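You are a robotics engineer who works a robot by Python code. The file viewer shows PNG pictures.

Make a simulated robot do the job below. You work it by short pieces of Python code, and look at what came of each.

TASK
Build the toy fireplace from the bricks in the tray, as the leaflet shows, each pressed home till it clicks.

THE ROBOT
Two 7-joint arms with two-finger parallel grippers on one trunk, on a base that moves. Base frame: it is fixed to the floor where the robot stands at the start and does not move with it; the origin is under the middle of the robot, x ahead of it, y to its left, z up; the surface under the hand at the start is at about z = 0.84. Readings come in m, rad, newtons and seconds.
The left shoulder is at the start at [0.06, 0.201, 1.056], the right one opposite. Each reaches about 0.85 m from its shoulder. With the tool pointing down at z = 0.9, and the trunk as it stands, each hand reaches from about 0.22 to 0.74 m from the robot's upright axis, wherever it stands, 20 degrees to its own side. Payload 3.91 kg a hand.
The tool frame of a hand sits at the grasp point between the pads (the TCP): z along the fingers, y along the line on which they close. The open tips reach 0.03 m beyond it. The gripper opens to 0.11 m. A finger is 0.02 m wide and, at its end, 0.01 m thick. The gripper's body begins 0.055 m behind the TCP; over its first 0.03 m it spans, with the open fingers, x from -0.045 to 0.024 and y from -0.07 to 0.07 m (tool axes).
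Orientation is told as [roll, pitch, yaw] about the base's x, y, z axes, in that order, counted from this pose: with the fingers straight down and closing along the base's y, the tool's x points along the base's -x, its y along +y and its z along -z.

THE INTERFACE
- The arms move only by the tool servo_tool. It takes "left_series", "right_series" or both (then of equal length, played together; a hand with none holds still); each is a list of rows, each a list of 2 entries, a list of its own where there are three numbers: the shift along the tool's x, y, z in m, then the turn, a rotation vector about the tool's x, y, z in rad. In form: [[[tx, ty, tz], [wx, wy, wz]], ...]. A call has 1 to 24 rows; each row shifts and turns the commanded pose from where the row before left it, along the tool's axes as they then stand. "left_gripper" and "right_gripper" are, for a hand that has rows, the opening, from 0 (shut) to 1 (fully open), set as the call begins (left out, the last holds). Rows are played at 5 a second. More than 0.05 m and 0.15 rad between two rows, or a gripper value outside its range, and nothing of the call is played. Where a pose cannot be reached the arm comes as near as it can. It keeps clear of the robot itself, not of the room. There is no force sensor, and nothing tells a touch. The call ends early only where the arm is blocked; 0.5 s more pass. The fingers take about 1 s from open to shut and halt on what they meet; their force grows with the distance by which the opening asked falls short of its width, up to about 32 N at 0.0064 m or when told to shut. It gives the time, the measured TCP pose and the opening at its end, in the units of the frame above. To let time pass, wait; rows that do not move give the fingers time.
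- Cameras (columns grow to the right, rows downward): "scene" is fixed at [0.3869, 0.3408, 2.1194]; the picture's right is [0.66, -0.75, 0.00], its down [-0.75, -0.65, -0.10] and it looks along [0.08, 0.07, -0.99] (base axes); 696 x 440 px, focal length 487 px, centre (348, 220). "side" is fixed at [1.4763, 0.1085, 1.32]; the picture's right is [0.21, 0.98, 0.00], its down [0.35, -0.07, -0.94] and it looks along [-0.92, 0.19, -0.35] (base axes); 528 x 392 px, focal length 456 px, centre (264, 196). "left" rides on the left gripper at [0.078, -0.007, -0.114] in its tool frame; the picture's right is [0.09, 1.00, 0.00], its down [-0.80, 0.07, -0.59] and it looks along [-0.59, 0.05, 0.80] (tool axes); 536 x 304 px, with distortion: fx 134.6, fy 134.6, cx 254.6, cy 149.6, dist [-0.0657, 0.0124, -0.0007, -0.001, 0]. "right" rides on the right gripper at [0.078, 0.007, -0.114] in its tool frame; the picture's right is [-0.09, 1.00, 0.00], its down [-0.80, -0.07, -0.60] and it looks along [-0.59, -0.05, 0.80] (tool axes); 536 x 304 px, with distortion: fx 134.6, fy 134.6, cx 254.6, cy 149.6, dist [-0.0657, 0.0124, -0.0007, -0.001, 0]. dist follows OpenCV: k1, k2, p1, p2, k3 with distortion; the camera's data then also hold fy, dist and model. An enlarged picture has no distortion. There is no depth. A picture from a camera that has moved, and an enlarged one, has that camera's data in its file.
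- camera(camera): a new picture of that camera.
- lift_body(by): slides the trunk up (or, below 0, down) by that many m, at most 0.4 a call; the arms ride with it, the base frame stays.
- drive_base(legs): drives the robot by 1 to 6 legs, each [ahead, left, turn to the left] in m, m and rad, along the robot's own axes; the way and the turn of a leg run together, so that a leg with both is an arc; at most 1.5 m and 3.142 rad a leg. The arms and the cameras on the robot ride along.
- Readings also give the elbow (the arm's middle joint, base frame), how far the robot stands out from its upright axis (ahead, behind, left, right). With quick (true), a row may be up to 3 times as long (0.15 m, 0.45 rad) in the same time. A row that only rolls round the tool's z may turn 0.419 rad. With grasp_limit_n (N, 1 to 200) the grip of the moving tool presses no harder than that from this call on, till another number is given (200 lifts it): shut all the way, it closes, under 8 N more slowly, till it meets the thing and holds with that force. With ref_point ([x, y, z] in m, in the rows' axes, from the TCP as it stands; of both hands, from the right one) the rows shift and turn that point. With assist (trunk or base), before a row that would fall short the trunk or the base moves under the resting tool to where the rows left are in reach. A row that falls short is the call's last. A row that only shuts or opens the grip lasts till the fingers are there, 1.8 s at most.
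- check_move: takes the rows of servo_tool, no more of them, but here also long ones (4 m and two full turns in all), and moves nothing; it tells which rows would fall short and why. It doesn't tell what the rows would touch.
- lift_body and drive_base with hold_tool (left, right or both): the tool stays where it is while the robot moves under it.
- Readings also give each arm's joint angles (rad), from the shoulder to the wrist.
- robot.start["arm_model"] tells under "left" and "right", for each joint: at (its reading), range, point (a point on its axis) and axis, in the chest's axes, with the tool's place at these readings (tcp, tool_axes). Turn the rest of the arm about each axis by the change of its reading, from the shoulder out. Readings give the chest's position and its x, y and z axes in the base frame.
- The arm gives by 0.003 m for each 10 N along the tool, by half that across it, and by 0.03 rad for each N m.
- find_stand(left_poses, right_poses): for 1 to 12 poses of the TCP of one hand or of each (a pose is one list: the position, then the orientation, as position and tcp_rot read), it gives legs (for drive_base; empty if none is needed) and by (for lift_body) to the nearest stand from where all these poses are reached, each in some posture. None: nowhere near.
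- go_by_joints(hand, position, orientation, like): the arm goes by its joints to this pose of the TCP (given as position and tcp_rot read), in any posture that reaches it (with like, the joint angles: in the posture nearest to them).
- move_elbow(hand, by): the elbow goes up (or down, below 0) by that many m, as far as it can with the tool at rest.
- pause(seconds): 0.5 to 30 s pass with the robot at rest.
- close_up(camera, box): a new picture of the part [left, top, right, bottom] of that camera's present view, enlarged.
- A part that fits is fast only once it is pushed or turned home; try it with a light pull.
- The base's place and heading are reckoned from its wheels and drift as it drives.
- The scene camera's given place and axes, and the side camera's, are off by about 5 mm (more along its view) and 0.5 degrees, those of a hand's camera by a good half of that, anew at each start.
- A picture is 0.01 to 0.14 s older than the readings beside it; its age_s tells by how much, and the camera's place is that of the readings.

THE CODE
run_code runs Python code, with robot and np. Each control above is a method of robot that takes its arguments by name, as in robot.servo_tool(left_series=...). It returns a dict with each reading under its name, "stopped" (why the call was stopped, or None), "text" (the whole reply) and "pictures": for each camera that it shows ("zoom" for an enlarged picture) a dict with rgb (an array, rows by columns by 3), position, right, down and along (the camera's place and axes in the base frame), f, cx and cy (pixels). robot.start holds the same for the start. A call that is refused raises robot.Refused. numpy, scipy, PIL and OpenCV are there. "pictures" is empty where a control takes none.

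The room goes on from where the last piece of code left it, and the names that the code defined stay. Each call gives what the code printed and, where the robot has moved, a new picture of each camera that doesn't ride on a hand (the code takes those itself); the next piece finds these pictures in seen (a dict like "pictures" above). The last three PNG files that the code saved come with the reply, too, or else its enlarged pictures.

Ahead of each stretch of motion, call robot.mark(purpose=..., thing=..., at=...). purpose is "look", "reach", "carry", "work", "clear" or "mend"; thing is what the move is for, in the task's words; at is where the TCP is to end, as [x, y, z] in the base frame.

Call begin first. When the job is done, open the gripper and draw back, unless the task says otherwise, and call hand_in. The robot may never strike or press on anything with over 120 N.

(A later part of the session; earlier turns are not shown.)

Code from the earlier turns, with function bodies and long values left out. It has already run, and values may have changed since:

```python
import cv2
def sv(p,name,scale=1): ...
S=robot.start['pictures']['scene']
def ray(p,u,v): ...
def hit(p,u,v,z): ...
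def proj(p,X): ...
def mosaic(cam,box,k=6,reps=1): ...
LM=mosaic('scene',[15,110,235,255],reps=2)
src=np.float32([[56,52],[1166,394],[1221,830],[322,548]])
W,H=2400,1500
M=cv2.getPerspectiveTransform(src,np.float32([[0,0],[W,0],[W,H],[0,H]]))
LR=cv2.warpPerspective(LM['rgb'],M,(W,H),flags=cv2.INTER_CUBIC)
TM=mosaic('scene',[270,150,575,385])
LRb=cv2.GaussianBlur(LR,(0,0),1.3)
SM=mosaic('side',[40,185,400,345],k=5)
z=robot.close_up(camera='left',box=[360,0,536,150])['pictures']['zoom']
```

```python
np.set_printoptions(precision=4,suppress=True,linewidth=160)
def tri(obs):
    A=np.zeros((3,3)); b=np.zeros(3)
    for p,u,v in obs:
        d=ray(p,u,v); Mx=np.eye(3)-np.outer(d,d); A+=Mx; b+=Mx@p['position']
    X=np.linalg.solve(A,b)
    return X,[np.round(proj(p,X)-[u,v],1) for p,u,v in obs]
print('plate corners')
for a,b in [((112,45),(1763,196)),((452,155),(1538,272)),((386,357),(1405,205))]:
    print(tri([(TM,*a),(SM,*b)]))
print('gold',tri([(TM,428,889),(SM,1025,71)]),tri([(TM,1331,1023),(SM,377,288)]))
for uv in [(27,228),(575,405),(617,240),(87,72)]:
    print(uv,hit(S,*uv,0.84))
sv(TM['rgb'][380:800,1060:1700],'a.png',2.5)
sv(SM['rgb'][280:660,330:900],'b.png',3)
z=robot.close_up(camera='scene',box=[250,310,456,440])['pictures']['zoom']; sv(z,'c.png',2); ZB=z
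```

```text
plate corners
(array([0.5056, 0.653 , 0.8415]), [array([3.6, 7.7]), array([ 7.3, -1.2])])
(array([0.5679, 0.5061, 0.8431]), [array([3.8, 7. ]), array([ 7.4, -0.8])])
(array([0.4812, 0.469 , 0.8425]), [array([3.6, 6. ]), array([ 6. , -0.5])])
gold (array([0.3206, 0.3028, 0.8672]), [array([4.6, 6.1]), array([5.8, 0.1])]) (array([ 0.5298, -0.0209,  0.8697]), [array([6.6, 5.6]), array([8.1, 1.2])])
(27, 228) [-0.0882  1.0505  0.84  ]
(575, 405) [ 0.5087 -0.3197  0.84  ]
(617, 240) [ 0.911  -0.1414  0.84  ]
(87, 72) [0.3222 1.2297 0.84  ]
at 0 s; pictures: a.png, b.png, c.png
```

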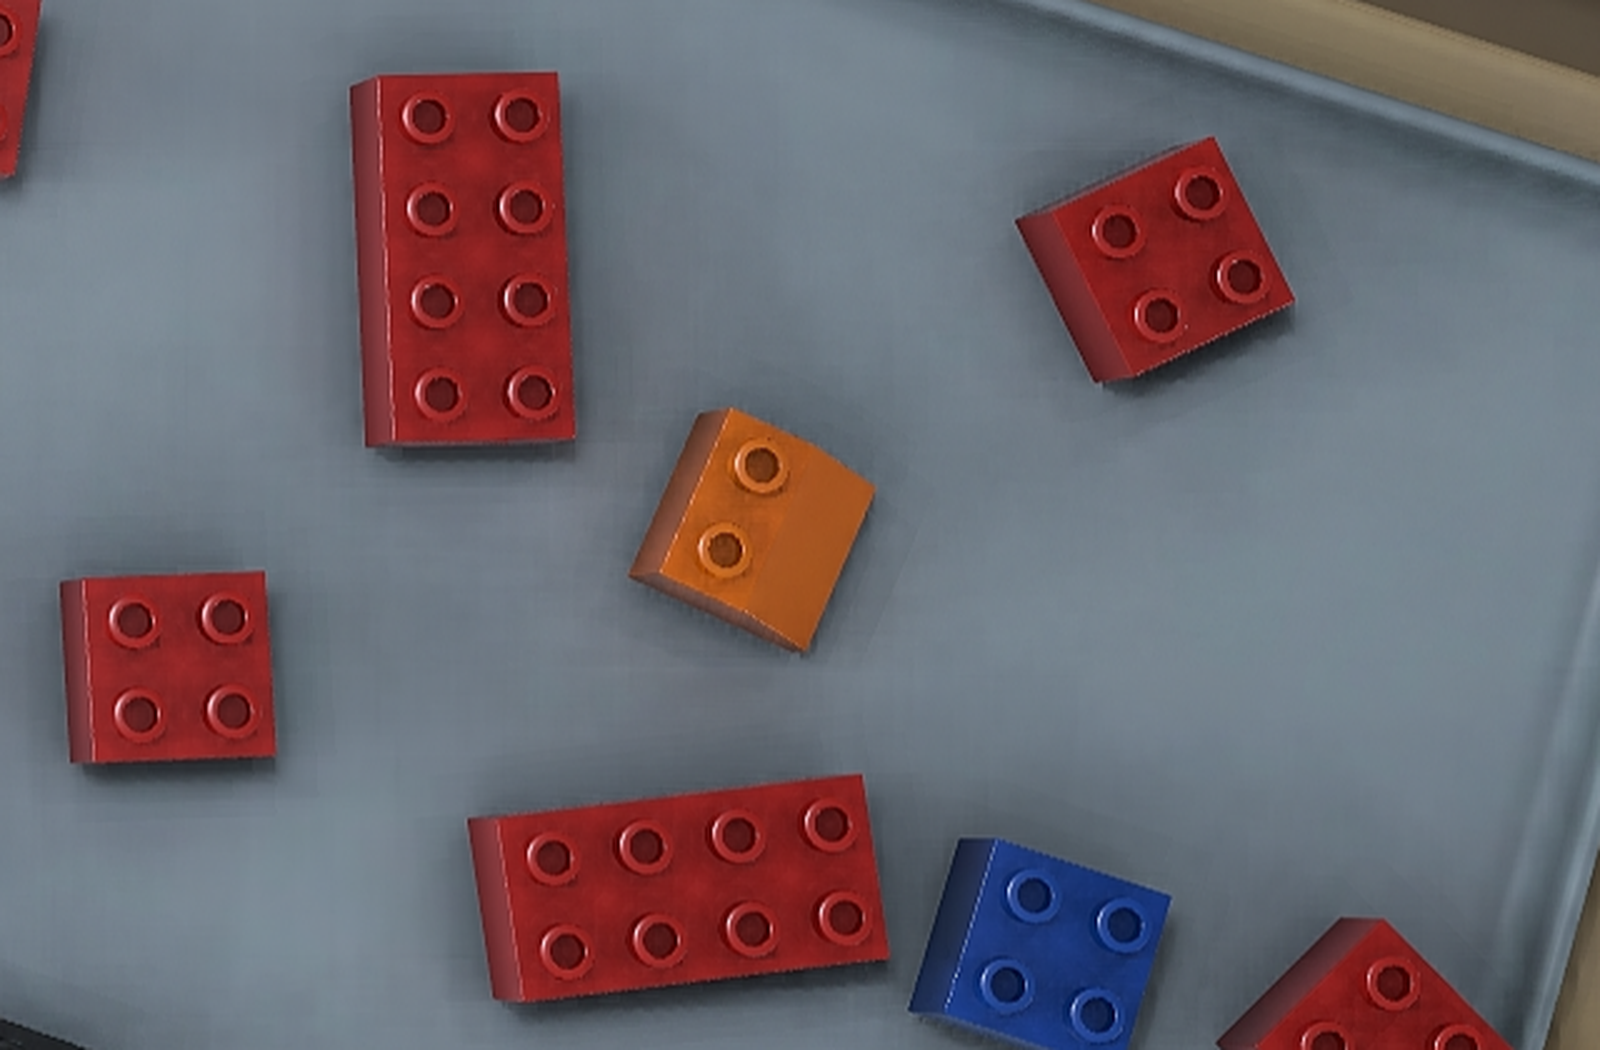

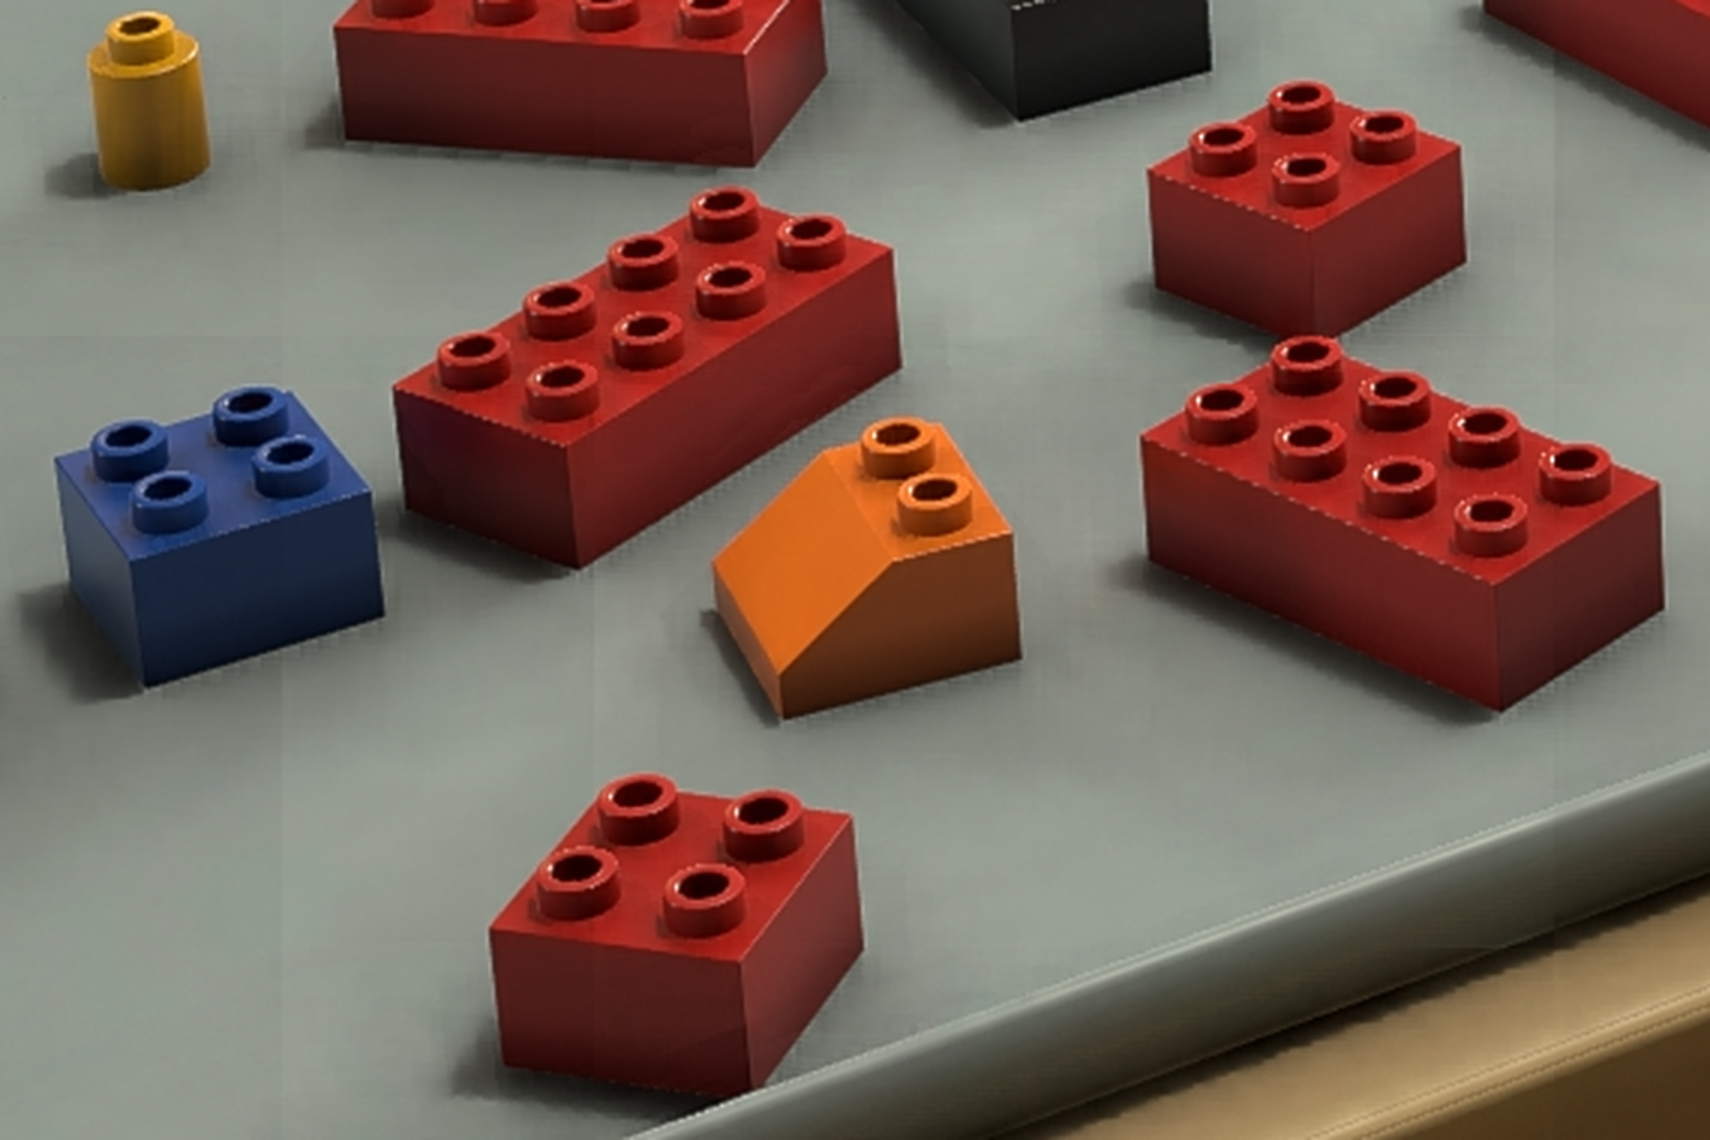

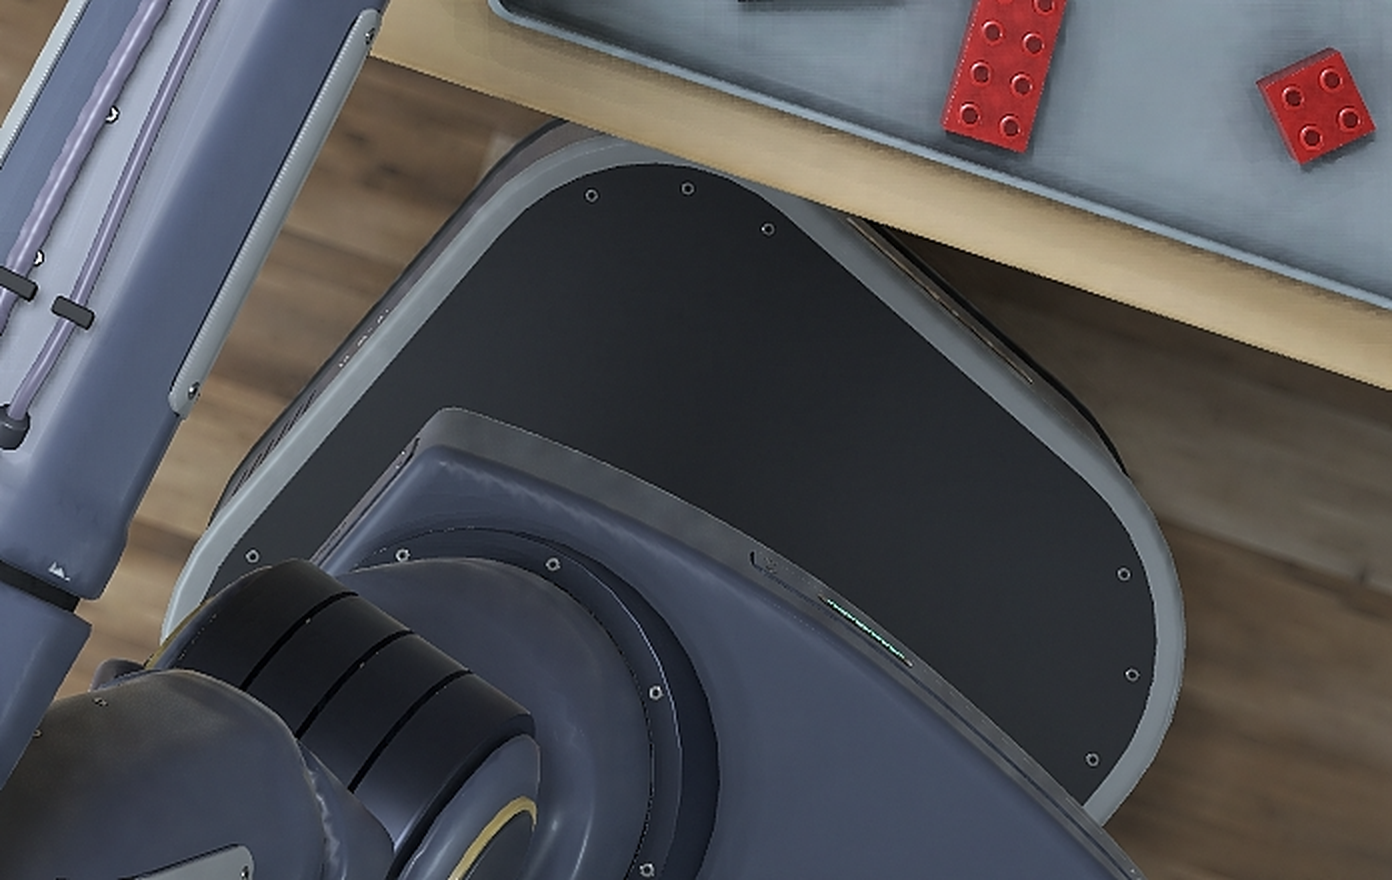

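```python
from scipy.spatial.transform import Rotation as Rot
from scipy.optimize import least_squares
from scipy import ndimage as ndi
import time, copy
G=dict(P=0.016,cl=0.0001,H=0.0192,hp=0.0064,sr=0.0047,si=0.003,sh=0.0045,lip=0.0064,rr=0.0078,hb=0.0064)
def Rz(a): return Rot.from_euler('z',a).as_matrix()
def rv(w): return Rot.from_rotvec(w).as_matrix()
R0=np.diag([-1.,1,-1])
def tool_R(rpy): return Rot.from_euler('xyz',rpy).as_matrix()@R0
def mk(kind,nx,ny,pos,yaw,name=''):
    return dict(kind=kind,nx=nx,ny=ny,t=np.array(pos,float),R=Rz(yaw),name=name)
def height(o): return {'brick':G['H'],'slope':G['H'],'round':G['H'],'plate':G['hp'],'base':G['hb']}[o['kind']]
def studs(o):
    P=G['P']
    s=[((i-(o['nx']-1)/2)*P,(j-(o['ny']-1)/2)*P) for i in range(o['nx']) for j in range(o['ny'])]
    if o['kind']=='slope': s=[q for q in s if q[0]<0]   # slope falls toward local +x
    return np.array(s)
def edges(o,step=0.002,ns=16):
    """sample points, tangents, class (0 body,1 stud outer,2 stud hole)"""
    a=o['nx']*G['P']/2-G['cl']; b=o['ny']*G['P']/2-G['cl']; h=height(o)
    segs=[]
    if o['kind'] in('brick','plate','base'): prof=[(-a,0),(a,0),(a,h),(-a,h)]
    elif o['kind']=='slope': prof=[(-a,0),(a,0),(a,G['lip']),(0,h),(-a,h)]
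    else: prof=[]
    for k,(x,z) in enumerate(prof):
        x2,z2=prof[(k+1)%len(prof)]
        segs+=[((x,-b,z),(x2,-b,z2)),((x,b,z),(x2,b,z2)),((x,-b,z),(x,b,z))]
    Pn=[];T=[];C=[]
    for k,(p,q) in enumerate(segs):
        p=np.array(p);q=np.array(q)
        n={True:2,False:0}[abs(p[2]-q[2])>1e-9 and abs(p[0]-q[0])<1e-9 and o['kind'] in('plate','base')]
        if n==0:
            Lg=np.linalg.norm((q-p)); n=max(2,int(round(Lg/step/2+0.01))*2-1)
        for s in (np.arange(n)+1)/(n+1):
            Pn.append(p+(q-p)*s);T.append((q-p)/np.linalg.norm(q-p));C.append(0)
    th=(np.arange(ns)+0.5)*2*np.pi/ns
    cir=np.stack([np.cos(th),np.sin(th),0*th],1); tan=np.stack([-np.sin(th),np.cos(th),0*th],1)
    for x,y in studs(o):
        for r,c in ((G['sr'],1),(G['si'],2)):
            Pn+=list(np.array([x,y,h+G['sh']])+r*cir);T+=list(tan);C+=[c]*ns
    if o['kind']=='round':
        th=(np.arange(32)+0.5)*2*np.pi/32
        cir=np.stack([np.cos(th),np.sin(th),0*th],1); tan=np.stack([-np.sin(th),np.cos(th),0*th],1)
        for z in (0,h):
            Pn+=list(np.array([0,0,z])+G['rr']*cir);T+=list(tan);C+=[0]*32
    return np.array(Pn),np.array(T),np.array(C)
def halfspaces(o):
    if o['kind']=='box':
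        lo,hi=o['lo'],o['hi']
        return np.vstack([np.eye(3),-np.eye(3)]),np.r_[hi,-np.array(lo)]
    if o['kind']=='hull': return o['N'],o['d']
    a=o['nx']*G['P']/2-G['cl']; b=o['ny']*G['P']/2-G['cl']; h=height(o)
    if o['kind']=='round':
        th=np.arange(16)*2*np.pi/16
        N=np.vstack([np.stack([np.cos(th),np.sin(th),0*th],1),[[0,0,1],[0,0,-1]]]); return N,np.r_[[G['rr']*0.98]*16,h,0]
    N=np.vstack([np.eye(3),-np.eye(3)]); d=np.array([a,b,h,a,b,0])
    if o['kind']=='slope':
        n=np.array([h-G['lip'],0,a]); n/=np.linalg.norm(n); N=np.vstack([N,n]); d=np.r_[d,n[2]*h]
    return N,d
def occluded(X,c,objs,own=None):
    occ=np.zeros(len(X),bool)
    for o in objs:
        Xl=(X-o['t'])@o['R']; D=(c-o['t'])@o['R']-Xl
        N,d=halfspaces(o)
        eps=0.00012 if o is own else o.get('eps',-0.0003)
        num=(d-eps)[None]-Xl@N.T; den=D@N.T
        with np.errstate(all='ignore'): t=num/den
        t0=np.max(np.where(den<0,t,-np.inf),1); t1=np.min(np.where(den>0,t,np.inf),1)
        par=np.any((den==0)&(num<0),1)
        occ|=(np.maximum(t0,0)<np.minimum(t1,1))&~par
        if o['kind'] in('box','hull'): continue
        h=height(o); st=studs(o)
        with np.errstate(all='ignore'):
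            ta=np.clip((h-Xl[:,2])/D[:,2],0,1); tb=np.clip((h+G['sh']-0.0002-Xl[:,2])/D[:,2],0,1)
        m=np.where((np.abs(tb-ta)>1e-9)&~occ)[0]
        if len(m):
            A=Xl[m,:2]+ta[m,None]*D[m,:2]; B=Xl[m,:2]+tb[m,None]*D[m,:2]; E=B-A
            Q=st[None]-A[:,None]; s=np.clip((Q@E[:,:,None])[...,0]/(np.sum(E*E,1)[:,None]+1e-15),0,1)
            dist=np.linalg.norm(Q-s[...,None]*E[:,None],axis=2).min(1)
            occ[m]|=dist<G['sr']+0.0002
    return occ
CAL={k:np.zeros(6) for k in('scene','side','left','right')}
def campose(v,cal=None):
    cal=CAL[v['cam']] if cal is None else cal
    Rn=v['Rn']
    return Rn@rv(cal[:3]), v['position']+Rn@cal[3:6]
def mkview(p,cam,occ=None):
    v=dict(p); v['cam']=cam
    Rn=np.stack([p['right'],p['down'],p['along']],1); U,_,Vt=np.linalg.svd(Rn); v['Rn']=U@Vt
    v['img']=cv2.GaussianBlur(p['rgb'].astype(np.float32)**0.7*255**0.3,(0,0),0.7); v['occ']=occ or []
    return v
def pj(v,X,cal=None,pose=None):
    Rc,c=campose(v,cal) if pose is None else pose
    Y=(np.asarray(X)-c)@Rc
    return np.stack([v['cx']-0.5+v['f']*Y[...,0]/Y[...,2],v['cy']-0.5+v['f']*Y[...,1]/Y[...,2]],-1)
def bp(v,uv,z):
    Rc,c=campose(v); d=Rc@np.array([(uv[0]+0.5-v['cx'])/v['f'],(uv[1]+0.5-v['cy'])/v['f'],1]); return c+d*(z-c[2])/d[2]
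def visible(v,o,objs,classes=(0,1,2)):
    Pl,Tl,C=edges(o); X=Pl@o['R'].T+o['t']; Rc,c=campose(v)
    uv=pj(v,X); Hh,Ww=v['rgb'].shape[:2]
    ok=(uv[:,0]>4)&(uv[:,0]<Ww-5)&(uv[:,1]>4)&(uv[:,1]<Hh-5)&((X-c)@Rc[:,2]>0)&np.isin(C,classes)
    idx=np.where(ok)[0]
    if len(idx):
        # only bodies near the line of sight
        d=o['t']-c; L=np.linalg.norm(d); d/=L
        near=[q for q in objs if q is not o and np.linalg.norm(np.cross(q['t']-c,d))<0.012+0.009*(q['nx']+o['nx'])+0.03]
        idx=idx[~occluded(X[idx],c,near+[o]+v['occ'],o)]
    return idx,X,Tl@o['R'].T,C,uv
def match(v,o,objs,w=3.,classes=(0,1,2),thr=2.5):
    idx,X,T,C,uv=visible(v,o,objs,classes)
    if len(idx)==0: return None
    X=X[idx];T=T[idx];uv=uv[idx]
    t=pj(v,X+T*1e-4)-uv; t/=np.linalg.norm(t,axis=1)[:,None]+1e-12; n=np.stack([-t[:,1],t[:,0]],1)
    s=np.arange(-w-1,w+1.01,0.25)
    prof=0
    for k in(-1,0,1):
        q=uv[:,None]+s[None,:,None]*n[:,None]+k*t[:,None]*np.where(C[idx]==0,1.2,0.6)[:,None,None]
        prof=prof+cv2.remap(v['img'],q[...,0].astype(np.float32),q[...,1].astype(np.float32),cv2.INTER_CUBIC,borderMode=cv2.BORDER_REPLICATE)/3
    g=np.linalg.norm(prof[:,4:]-prof[:,:-4],axis=2); s2=s[2:-2]
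    pk=np.zeros_like(g,bool); pk[:,1:-1]=(g[:,1:-1]>=g[:,2:])&(g[:,1:-1]>g[:,:-2])
    sc=np.where(pk,g*np.exp(-0.5*(s2/(0.6*w))**2)[None],0); k=np.clip(sc.argmax(1),1,len(s2)-2); ar=np.arange(len(k))
    a,b,c=g[ar,k-1],g[ar,k],g[ar,k+1]; off=s2[k]+0.25*np.clip(0.5*(a-c)/(a-2*b+c-1e-9),-1,1)
    ok=(sc.max(1)>0)&(b>thr)
    return dict(v=v,o=o,idx=idx[ok],n=n[ok],q=(uv+off[:,None]*n)[ok],w=np.clip(b[ok]/12,0,1)**0.5,C=C[idx][ok],nvis=len(idx))
def draw(v,objs,name=None,box=None,scale=2,allobjs=None):
    im=v['rgb']; x0=y0=0
    if box is not None:
        x0,y0,x1,y1=[int(q) for q in box]; x0=max(x0,0);y0=max(y0,0); im=im[y0:y1,x0:x1]
    im=cv2.resize(im,None,fx=scale,fy=scale,interpolation=cv2.INTER_CUBIC)
    for o in objs:
        idx,X,T,C,uv=visible(v,o,allobjs or objs)
        for p in uv[idx]:
            cv2.circle(im,(int(round(((p[0]-x0+0.5)*scale-0.5)*8)),int(round(((p[1]-y0+0.5)*scale-0.5)*8))),8,(0,255,255) if o['kind']!='base' else (255,0,255),-1,cv2.LINE_AA,3)
    if name: sv(im,name)
    return im
vT=mkview(TM,'scene'); vS=mkview(SM,'side')
ZT=0.838; ZF=0.842
def from_studs(name,kind,nx,ny,a,b,z0,extra=None):
    # a,b: pixel places of two diagonal corner studs: (-x,-y) and (+x,+y) [slope: both studs, -y then +y]
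    o=mk(kind,nx,ny,[0,0,z0],0,name); st=studs(o); h=height(o)+G['sh']
    A=bp(vT,a,z0+h); B=bp(vT,b,z0+h)
    la,lb=st[0],st[-1]
    yaw=0 if kind=='round' else np.arctan2(*(B-A)[[1,0]])-np.arctan2(*(lb-la)[[1,0]])
    o['R']=Rz(yaw); o['t']=(A+B)/2-o['R']@np.r_[(la+lb)/2,h]
    if kind!='round': print(name,o['t'],round(np.degrees(yaw),1),np.linalg.norm(B-A)/np.linalg.norm(lb-la))
    return o
spec=[('base','base',10,6,(64,234),(431,165)),
('K1','brick',4,2,(570,419),(629,317)),('K2','brick',4,2,(553,940),(664,898)),('K3','brick',4,2,(1061,925),(1061,806)),
('R1','brick',4,2,(695,658),(804,707)),('R2','brick',4,2,(941,718),(917,603)),('R3','brick',4,2,(1274,537),(1231,427)),
('R4','brick',4,2,(1286,761),(1392,710)),('R5','brick',4,2,(1252,981),(1162,899)),('R6','brick',4,2,(778,1072),(771,950)),
('Q1','brick',2,2,(1115,665),(1150,627)),('Q2','brick',2,2,(1523,506),(1540,458)),('Q3','brick',2,2,(1591,799),(1644,800)),('Q4','brick',2,2,(1045,1080),(1061,1029)),
('B','brick',2,2,(1462,774),(1508,750)),
('O','slope',2,2,(1349,600),(1364,566)),('S1','slope',2,2,(623,221),(590,205)),('S2','slope',2,2,(1057,392),(1051,428)),
('GP','plate',4,2,(846,361),(829,247)),('W','plate',10,2,(1378,1230),(1557,944)),
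('C1','round',1,1,(428,889),(428,889)),('C2','round',1,1,(1331,1023),(1331,1023))]
spec[1]=('K1','brick',4,2,(606,426),(593,310))
OB={s[0]:from_studs(*s,ZT if s[0]=='base' else ZF) for s in spec}
draw(vT,list(OB.values()),'a.png',scale=1)
draw(vS,list(OB.values()),'b.png',scale=1)
```

```text
base [0.4941 0.5631 0.838 ] -67.1 0.9983046000387954
K1 [0.5375 0.3966 0.842 ] 28.8 1.0039623593889713
K2 [0.3621 0.2397 0.842 ] -46.8 0.9951996932106228
K3 [0.5056 0.1096 0.842 ] 21.5 0.989599594022277
R1 [0.4773 0.2597 0.842 ] -91.5 1.0058685544566106
R2 [0.535  0.2079 0.842 ] 33.6 0.9877083418346136
R3 [0.6852 0.1525 0.842 ] 42.6 0.9989497801861256
R4 [0.6258 0.0554 0.842 ] -42.0 1.003155750596188
R5 [0.5223 0.0429 0.842 ] 70.1 1.0013659936306
R6 [0.3792 0.1617 0.842 ] 25.4 1.0054022645206255
Q1 [0.597  0.1462 0.842 ] -47.3 0.9876374113148284
Q2 [0.7642 0.062  0.842 ] -25.2 0.9836046133164202
Q3 [ 0.6829 -0.0511  0.842 ] -94.9 0.9971902422995377
Q4 [0.4428 0.0613 0.842 ] -22.6 0.9883703348800961
B [0.658  0.0014 0.842 ] -66.9 0.9907523826600895
O [0.6832 0.0834 0.842 ] -74.1 1.008072306661907
S1 [0.5985 0.4408 0.842 ] 14.9 0.9970143458621628
S2 [0.6487 0.2438 0.842 ] -239.4 0.9936199710881894
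GP [0.629  0.3372 0.842 ] 30.4 1.0045676395549217
W [ 0.5495 -0.0832  0.842 ] 0.9 0.9954234137263355
at 0 s; pictures: a.png, b.png
```

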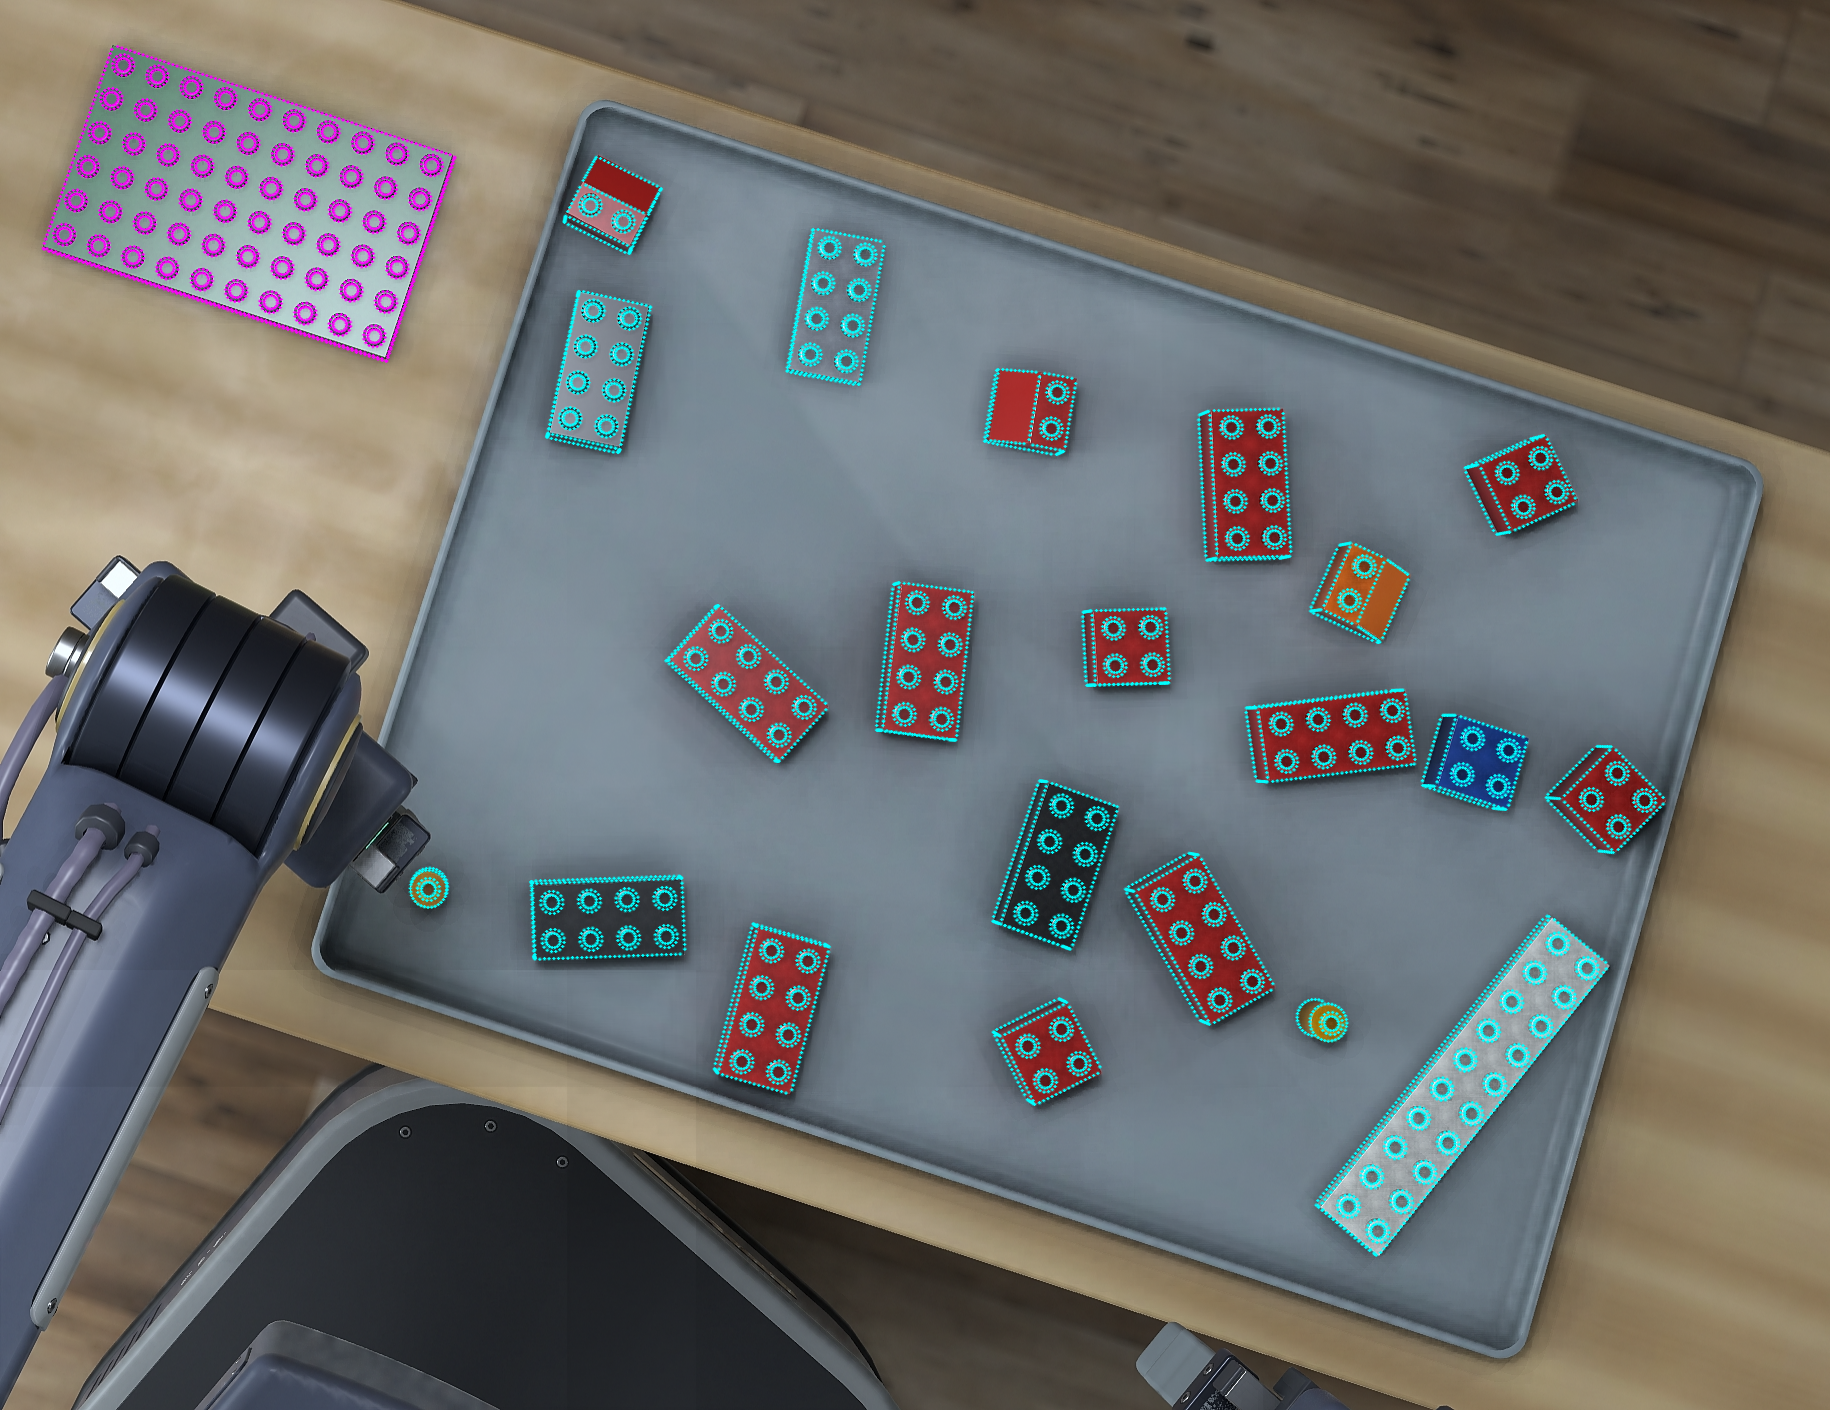

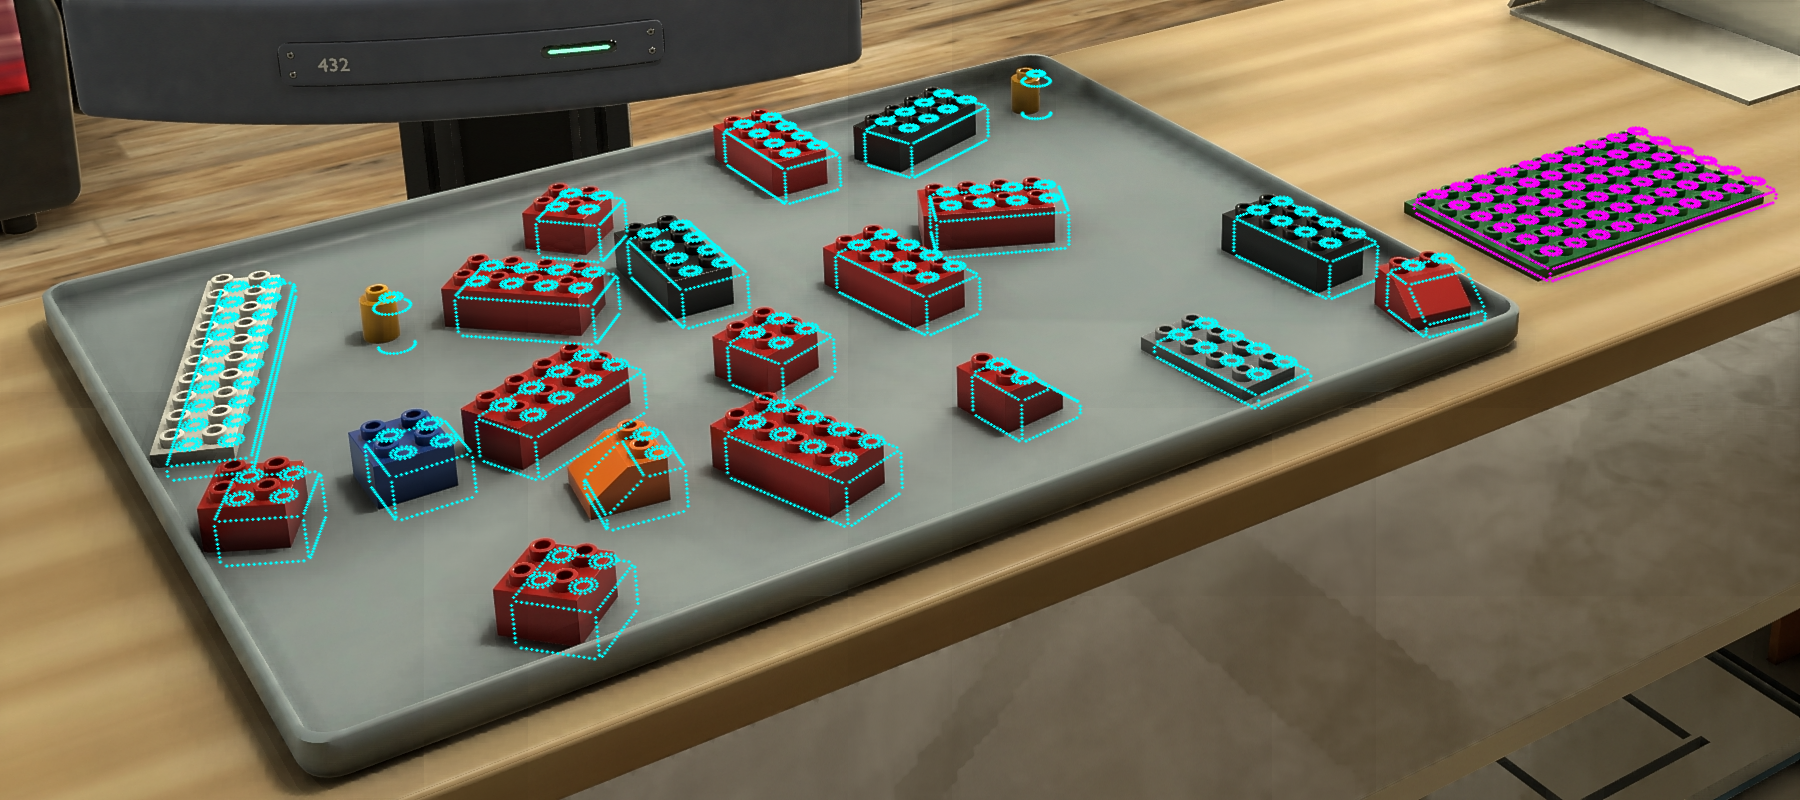

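```python
KH=np.array([[134.6,0,254.6],[0,134.6,149.6],[0,0,1]]); DH=np.array([-0.0657,0.0124,-0.0007,-0.001,0])
SZ={'scene':(696,440),'side':(528,392),'left':(536,304),'right':(536,304)}
def pose_of(cam):
    if cam in('scene','side'): return robot.start['pictures'][cam]
    return robot.camera(camera=cam)['pictures'][cam]
def look(cam,pts,k=6,margin=12,P=None,occ=None,reps=1):
    """pinhole mosaic (k times enlarged) that covers the world points pts"""
    P=P or pose_of(cam); W,H=SZ[cam]
    v0=dict(P,cam=cam); Rn=np.stack([P['right'],P['down'],P['along']],1); v0['Rn']=Rn
    Rc,c=campose(v0); Y=(np.atleast_2d(pts)-c)@Rc; xy=Y[:,:2]/Y[:,2:]
    f=P['f']*k; lo=xy.min(0)-margin/f; hi=xy.max(0)+margin/f
    Wm,Hm=np.ceil((hi-lo)*f).astype(int)
    def todist(q):
        q=np.atleast_2d(q)
        if 'dist' in P: return cv2.projectPoints(np.c_[q,np.ones(len(q))],np.zeros(3),np.zeros(3),KH,DH)[0][:,0]
        return q*P['f']+[P['cx'],P['cy']]
    tw,th=W/f*0.93,H/f*0.9
    nx=int(np.ceil((hi[0]-lo[0])/tw)); ny=int(np.ceil((hi[1]-lo[1])/th))
    acc=np.zeros((Hm,Wm,3),np.float32); cnt=np.zeros((Hm,Wm),np.float32); out=None
    for i in range(nx):
        for j in range(ny):
            cc=lo+(hi-lo)*[(i+.5)/nx,(j+.5)/ny]
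            q=todist([cc+[-W/f/2,0],cc+[W/f/2,0],cc+[0,-H/f/2],cc+[0,H/f/2]])
            box=[max(0,q[0,0]),max(0,q[2,1]),min(W,q[1,0]),min(H,q[3,1])]
            if box[2]-box[0]<8 or box[3]-box[1]<8: continue
            for _ in range(reps):
                z=robot.close_up(camera=cam,box=[float(b) for b in box])['pictures']['zoom']
                if out is None: out=dict(z); out['f']=f; out['cx']=-lo[0]*f; out['cy']=-lo[1]*f
                s=f/z['f']
                M=np.array([[s,0,out['cx']-0.5-s*(z['cx']-0.5)],[0,s,out['cy']-0.5-s*(z['cy']-0.5)]])
                wt=np.minimum.outer(np.minimum(np.arange(H),np.arange(H)[::-1]),np.minimum(np.arange(W),np.arange(W)[::-1])).astype(np.float32)
                wt=cv2.warpAffine(np.clip(wt-1,0,15),M,(int(Wm),int(Hm)))
                acc+=cv2.warpAffine(z['rgb'].astype(np.float32),M,(int(Wm),int(Hm)),flags=cv2.INTER_CUBIC,borderMode=cv2.BORDER_REPLICATE)*wt[...,None]; cnt+=wt
    out['rgb']=np.clip(acc/np.maximum(cnt,1e-6)[...,None],0,255).astype(np.uint8)
    return mkview(out,cam,occ)
def corners(o,m=0.004):
    a=o['nx']*0.008+m;b=o['ny']*0.008+m
    return np.array([[x,y,z] for x in(-a,a) for y in(-b,b) for z in(0,height(o)+0.005)])@o['R'].T+o['t']
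allpts=np.vstack([corners(o) for o in OB.values()])
t0=time.time()
vR=look('right',allpts,k=6); vL=look('left',np.vstack([corners(OB[n]) for n in['base','K1','K2','R6','C1','R1','Q4','R5','K3']]),k=5)
vT=look('scene',allpts); vS=look('side',allpts)
print(time.time()-t0,[v['rgb'].shape for v in(vR,vL,vT,vS)])
draw(vR,list(OB.values()),'a.png',scale=1); draw(vL,list(OB.values()),'b.png',scale=1)
```

```text
52.16285514831543 [(880, 1568, 3), (490, 1083, 3), (1266, 1680, 3), (750, 1990, 3)]
at 0 s; pictures: a.png, b.png
```

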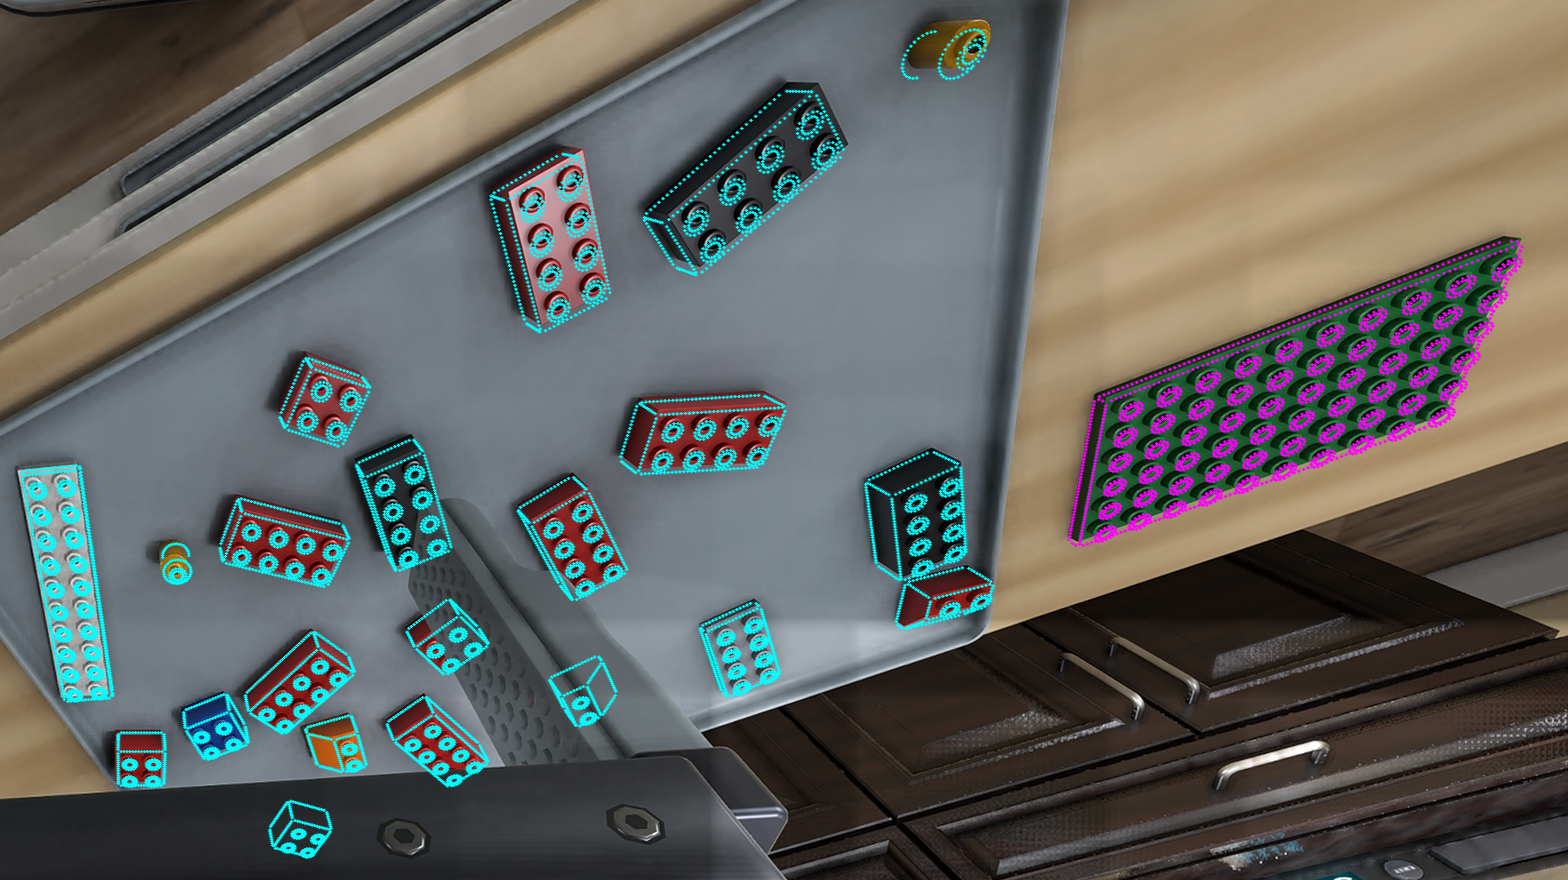

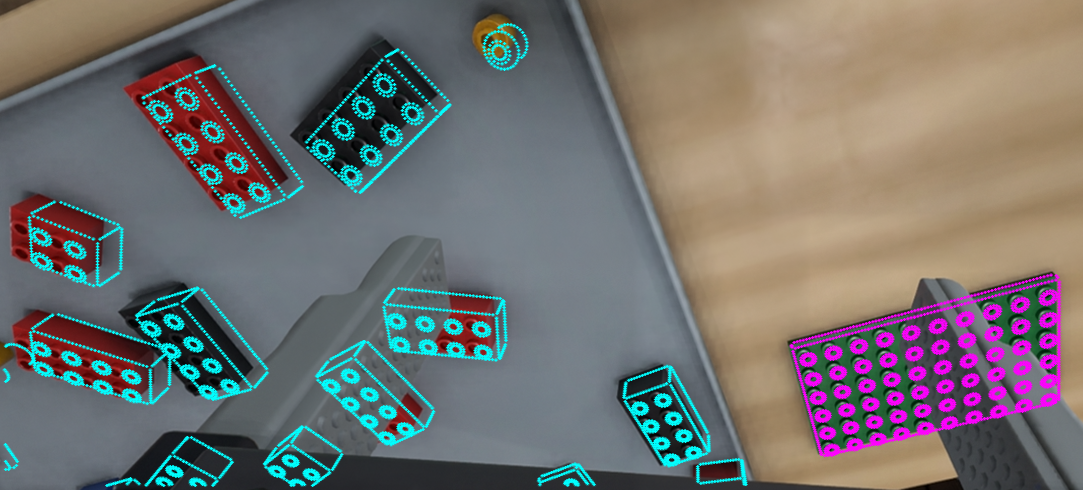

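```python
def coarse(v,o,objs,rad=25):
    idx,X,T,C,uv=visible(v,o,objs)
    if len(idx)<10: return None
    X=X[idx];T=T[idx];uv=uv[idx]
    t=pj(v,X+T*1e-4)-uv; t/=np.linalg.norm(t,axis=1)[:,None]+1e-12; n=np.stack([-t[:,1],t[:,0]],1)
    if 'gx' not in v:
        b=cv2.GaussianBlur(v['img'],(0,0),0.8); v['gx']=cv2.Sobel(b,cv2.CV_32F,1,0)/8; v['gy']=cv2.Sobel(b,cv2.CV_32F,0,1)/8
    gx=np.pad(v['gx'],((rad,rad),(rad,rad),(0,0))); gy=np.pad(v['gy'],((rad,rad),(rad,rad),(0,0)))
    sc=np.zeros((2*rad+1,2*rad+1))
    for (u,w_),nn in zip(np.round(uv).astype(int),n):
        a=gx[w_:w_+2*rad+1,u:u+2*rad+1]*nn[0]+gy[w_:w_+2*rad+1,u:u+2*rad+1]*nn[1]
        sc+=np.minimum(np.linalg.norm(a,axis=2),10)
    k=np.unravel_index(sc.argmax(),sc.shape); d=np.array([k[1]-rad,k[0]-rad])
    return dict(v=v,o=o,idx=idx,n=n,q=uv+d,w=np.ones(len(idx)),C=C[idx],d=d,score=sc.max()/len(idx))
def gn(fun,x0,sig,it=6,fs=0.7,verbose=False):
    """robust Gauss-Newton; fun gives (residuals, weights); sig: prior sigmas about x=0"""
    x=x0.copy()
    for k in range(it):
        r,w=fun(x)
        if k%3==0:
            J=np.stack([(fun(x+np.eye(len(x))[i]*1e-6)[0]-r)/1e-6 for i in range(len(x))],1)
        ww=w**2/(1+(r/fs)**2)
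        A=J.T@(J*ww[:,None])*0.3+np.diag(1/sig**2); b=J.T@(r*ww)*0.3+x/sig**2
        x=x-np.linalg.solve(A,b)
    r,w=fun(x)
    return x,r,np.sqrt(np.diag(np.linalg.inv(A)))
def resid(ms):
    cache={}; R=[]
    for m in ms:
        o=m['o']; key=(o['kind'],o['nx'],o['ny'])
        if key not in cache: cache[key]=edges_c(o)
        X=cache[key][m['idx']]@o['R'].T+o['t']
        R.append(np.sum((pj(m['v'],X)-m['q'])*m['n'],1))
    return np.concatenate(R),np.concatenate([m['w'] for m in ms])
_edges=edges; _EC={}
def edges(o):
    key=(o['kind'],o['nx'],o['ny'],tuple(G.values()))
    if key not in _EC:
        if len(_EC)>300: _EC.clear()
        _EC[key]=_edges(o)
    return _EC[key]
def edges_c(o): return edges(o)[0]
SIGC={'scene':[.006]*3+[.004,.004,.008],'side':[.006]*3+[.004,.004,.008],'left':[.004]*3+[.002]*3,'right':[.004]*3+[.002]*3}
def BA(ms,cams,objs,gkeys=(),fs=0.7,it=6):
    global ZT,ZF
    base={o['name']:(o['t'].copy(),o['R'].copy()) for o in objs}; g0=dict(G); z0=(ZT,ZF)
    nc=6*len(cams); no=3*len(objs)
    def setx(x):
        global ZT,ZF
        for i,c in enumerate(cams): CAL[c]=x[6*i:6*i+6].copy()
        ZT=z0[0]+x[nc+no]; ZF=z0[1]+x[nc+no]+x[nc+no+1]
        for i,o in enumerate(objs):
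            p=x[nc+3*i:nc+3*i+3]; t,R=base[o['name']]
            o['t']=np.array([t[0]+p[0],t[1]+p[1],ZT if o['kind']=='base' else ZF]); c_,s_=np.cos(p[2]),np.sin(p[2]); o['R']=np.array([[c_,-s_,0],[s_,c_,0],[0,0,1]])@R
        for i,k in enumerate(gkeys): G[k]=g0[k]+x[nc+no+2+i]
    def fun(x): setx(x); return resid(ms)
    x0=np.r_[np.concatenate([CAL[c] for c in cams]),np.zeros(no+2+len(gkeys))]
    sig=np.r_[np.concatenate([SIGC[c] for c in cams]),np.concatenate([[.05,.05,1e-5 if o['kind']=='round' else .2] for o in objs]),.02,.01,[.001]*len(gkeys)]
    x,r,sd=gn(fun,x0,sig,it=it,fs=fs); setx(x)
    return r,sd
objs=list(OB.values())
use={'scene':list(OB),'side':list(OB),'right':['base','K1','K2','R1','R2','R4','R5','R6','Q3','Q4','B','O','GP','W','C1','C2'],'left':['K1','K2','R6','C1','Q4','R5','base']}
VW={'scene':vT,'side':vS,'right':vR,'left':vL}
ms=[]
for c,v in VW.items():
    out=[]
    for n in use[c]:
        m=coarse(v,OB[n],objs,rad=6 if c=='scene' else (12 if n=='base' and c!='side' else 28))
        ms.append(m); out.append((n,tuple(int(q) for q in m['d'])))
    print(c,out)
t0=time.time()
r,sd=BA(ms,list(VW),objs,fs=1.5,it=9); print(time.time()-t0,np.median(abs(r)),ZT,ZF); print(CAL)
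```

```text
scene [('base', (0, 0)), ('K1', (0, 0)), ('K2', (0, 1)), ('K3', (1, 1)), ('R1', (0, 0)), ('R2', (1, -1)), ('R3', (0, -1)), ('R4', (0, -1)), ('R5', (0, 0)), ('R6', (0, 0)), ('Q1', (1, 0)), ('Q2', (1, -1)), ('Q3', (0, 0)), ('Q4', (0, 1)), ('B', (1, -1)), ('O', (0, 0)), ('S1', (0, -1)), ('S2', (1, -1)), ('GP', (-1, 0)), ('W', (1, 1)), ('C1', (-1, 1)), ('C2', (0, 0))]
side [('base', (-13, 2)), ('K1', (-15, -5)), ('K2', (-14, -5)), ('K3', (-17, -8)), ('R1', (-15, -6)), ('R2', (-17, -7)), ('R3', (-20, -11)), ('R4', (-19, -11)), ('R5', (-17, -9)), ('R6', (-14, -6)), ('Q1', (-19, -9)), ('Q2', (-23, -14)), ('Q3', (-21, -14)), ('Q4', (-17, -8)), ('B', (-21, -12)), ('O', (-20, -11)), ('S1', (-16, -5)), ('S2', (-19, -8)), ('GP', (-18, -6)), ('W', (-19, -11)), ('C1', (-13, -3)), ('C2', (-18, -11))]
right [('base', (-3, -5)), ('K1', (1, -5)), ('K2', (3, -8)), ('R1', (0, -6)), ('R2', (-1, -5)), ('R4', (-2, -4)), ('R5', (-2, -5)), ('R6', (1, -8)), ('Q3', (-4, -4)), ('Q4', (-2, -6)), ('B', (-3, -3)), ('O', (-2, -4)), ('GP', (-1, -4)), ('W', (-4, -5)), ('C1', (5, -10)), ('C2', (-3, -5))]
left [('K1', (-7, -2)), ('K2', (-14, -10)), ('R6', (-16, -9)), ('C1', (-12, -11)), ('Q4', (-19, -8)), ('R5', (-16, -5)), ('base', (-5, -6))]
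3.361056089401245 0.24927048862563 0.838634522519235 0.8448143433642394
{'scene': array([-0.0013, -0.0022,  0.0028,  0.0028,  0.0008, -0.0033]), 'side': array([ 0.004 ,  0.001 , -0.0025,  0.0025,  0.0033,  0.0008]), 'left': array([-0.0039,  0.0028,  0.0014,  0.0014,  0.0008,  0.0006]), 'right': array([-0.0054,  0.002 ,  0.0008, -0.0015, -0.0007, -0.0013])}
at 0 s; pictures: none, as the robot has not moved
```

```python
def hand_occ(p,R,gap):
    bx=lambda lo,hi: dict(kind='box',lo=np.array(lo),hi=np.array(hi),R=R,t=np.array(p),eps=0)
    g=gap/2; L=[]
    for s in(-1,1):
        for (y0,y1,z0,z1,xw) in[(g-0.0005,g+0.012,0.0,0.031,0.011),(g-0.0005,g+0.02,-0.056,0.0,0.014)]:
            ys=sorted([s*y0,s*y1]); L.append(bx([-xw,ys[0],z0],[xw,ys[1],z1]))
    L.append(bx([-0.045,-0.075,-0.09],[0.025,0.075,-0.054]))
    L.append(bx([-0.05,-0.075,-0.25],[0.045,0.075,-0.10]))
    return L
st=robot.start
vR['occ']=hand_occ(st['right_position'],tool_R(st['right_tcp_rot']),0.11); vL['occ']=hand_occ(st['left_position'],tool_R(st['left_tcp_rot']),0.11)
for w in(2.5,2,1.5):
    ms=[m for c,v in VW.items() for n in OB for m in[match(v,OB[n],objs,w=w)] if m is not None and len(m['idx'])>8]
    r,sd=BA(ms,list(VW),objs,gkeys=('cl','H','hp','sr','si','sh','lip','rr','hb'),fs=0.4,it=6); print(len(r),np.median(abs(r)),ZT,ZF,{k:round(float(v)*1000,2) for k,v in G.items()})
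print(CAL); print(sd[:24])
for n,o in OB.items(): print(n,o['t'],round(np.degrees(np.arctan2(o['R'][1,0],o['R'][0,0])),2))
draw(vS,objs,'a.png',box=[300,300,1100,700],scale=2.2)
pL=np.array(st['left_position']); pR=np.array(st['right_position'])
vF=look('side',[pL+[0,-.09,-.04],pL+[0,.09,.2]]); sv(vF,'b.png',1.8)
vF2=look('side',[pR+[0,-.09,-.04],pR+[0,.09,.12]]); sv(vF2,'c.png',1.8)
```

```text
29556 0.2751666376560958 0.8387563430138135 0.8447416803988974 {'P': 16.0, 'cl': 0.27, 'H': 18.74, 'hp': 5.94, 'sr': 4.62, 'si': 2.86, 'sh': 4.28, 'lip': 6.66, 'rr': 7.75, 'hb': 5.94}
29639 0.2594995781027419 0.8387271617609959 0.8447006611181878 {'P': 16.0, 'cl': 0.27, 'H': 18.73, 'hp': 5.94, 'sr': 4.62, 'si': 2.85, 'sh': 4.27, 'lip': 6.71, 'rr': 7.74, 'hb': 5.95}
29460 0.25368961455594785 0.8387412622451045 0.8447134495118505 {'P': 16.0, 'cl': 0.27, 'H': 18.73, 'hp': 5.94, 'sr': 4.61, 'si': 2.85, 'sh': 4.27, 'lip': 6.72, 'rr': 7.74, 'hb': 5.95}
{'scene': array([-0.0016, -0.0026,  0.0026,  0.0023,  0.0008, -0.0045]), 'side': array([ 0.0039,  0.0012, -0.0031,  0.0024,  0.0032,  0.0003]), 'left': array([-0.0001,  0.004 ,  0.0023,  0.0015,  0.0013,  0.0005]), 'right': array([-0.0043,  0.0025,  0.0006, -0.0017, -0.0012, -0.0011])}
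[0.0009 0.0007 0.0019 0.0015 0.0017 0.0014 0.0002 0.0018 0.0007 0.0024 0.0013 0.0014 0.0004 0.0011 0.0015 0.0013 0.0014 0.0013 0.001  0.0012 0.0015 0.0013
 0.0014 0.0013]
base [0.4917 0.5623 0.8387] -67.13
K1 [0.5344 0.395  0.8447] 29.19
K2 [0.3583 0.2382 0.8447] -46.99
K3 [0.5018 0.1073 0.8447] 21.36
R1 [0.4739 0.2579 0.8447] -91.94
R2 [0.5318 0.206  0.8447] 32.62
R3 [0.6819 0.1505 0.8447] 42.09
R4 [0.6224 0.0534 0.8447] -42.11
R5 [0.5186 0.041  0.8447] 70.16
R6 [0.3755 0.1601 0.8447] 24.71
Q1 [0.5938 0.144  0.8447] -46.86
Q2 [0.761  0.0596 0.8447] -24.24
Q3 [ 0.6789 -0.0533  0.8447] -95.17
Q4 [0.4389 0.0592 0.8447] -24.48
B [ 0.6546 -0.001   0.8447] -67.45
O [0.6798 0.0812 0.8447] -73.9
S1 [0.596  0.4393 0.8447] 13.01
S2 [0.6457 0.2415 0.8447] 120.87
GP [0.6258 0.3355 0.8447] 29.95
W [ 0.5454 -0.0856  0.8447] 0.77
C1 [0.3176 0.3044 0.8447] 0.0
C2 [ 0.5259 -0.021   0.8447] -0.0
at 0 s; pictures: a.png, b.png, c.png
```

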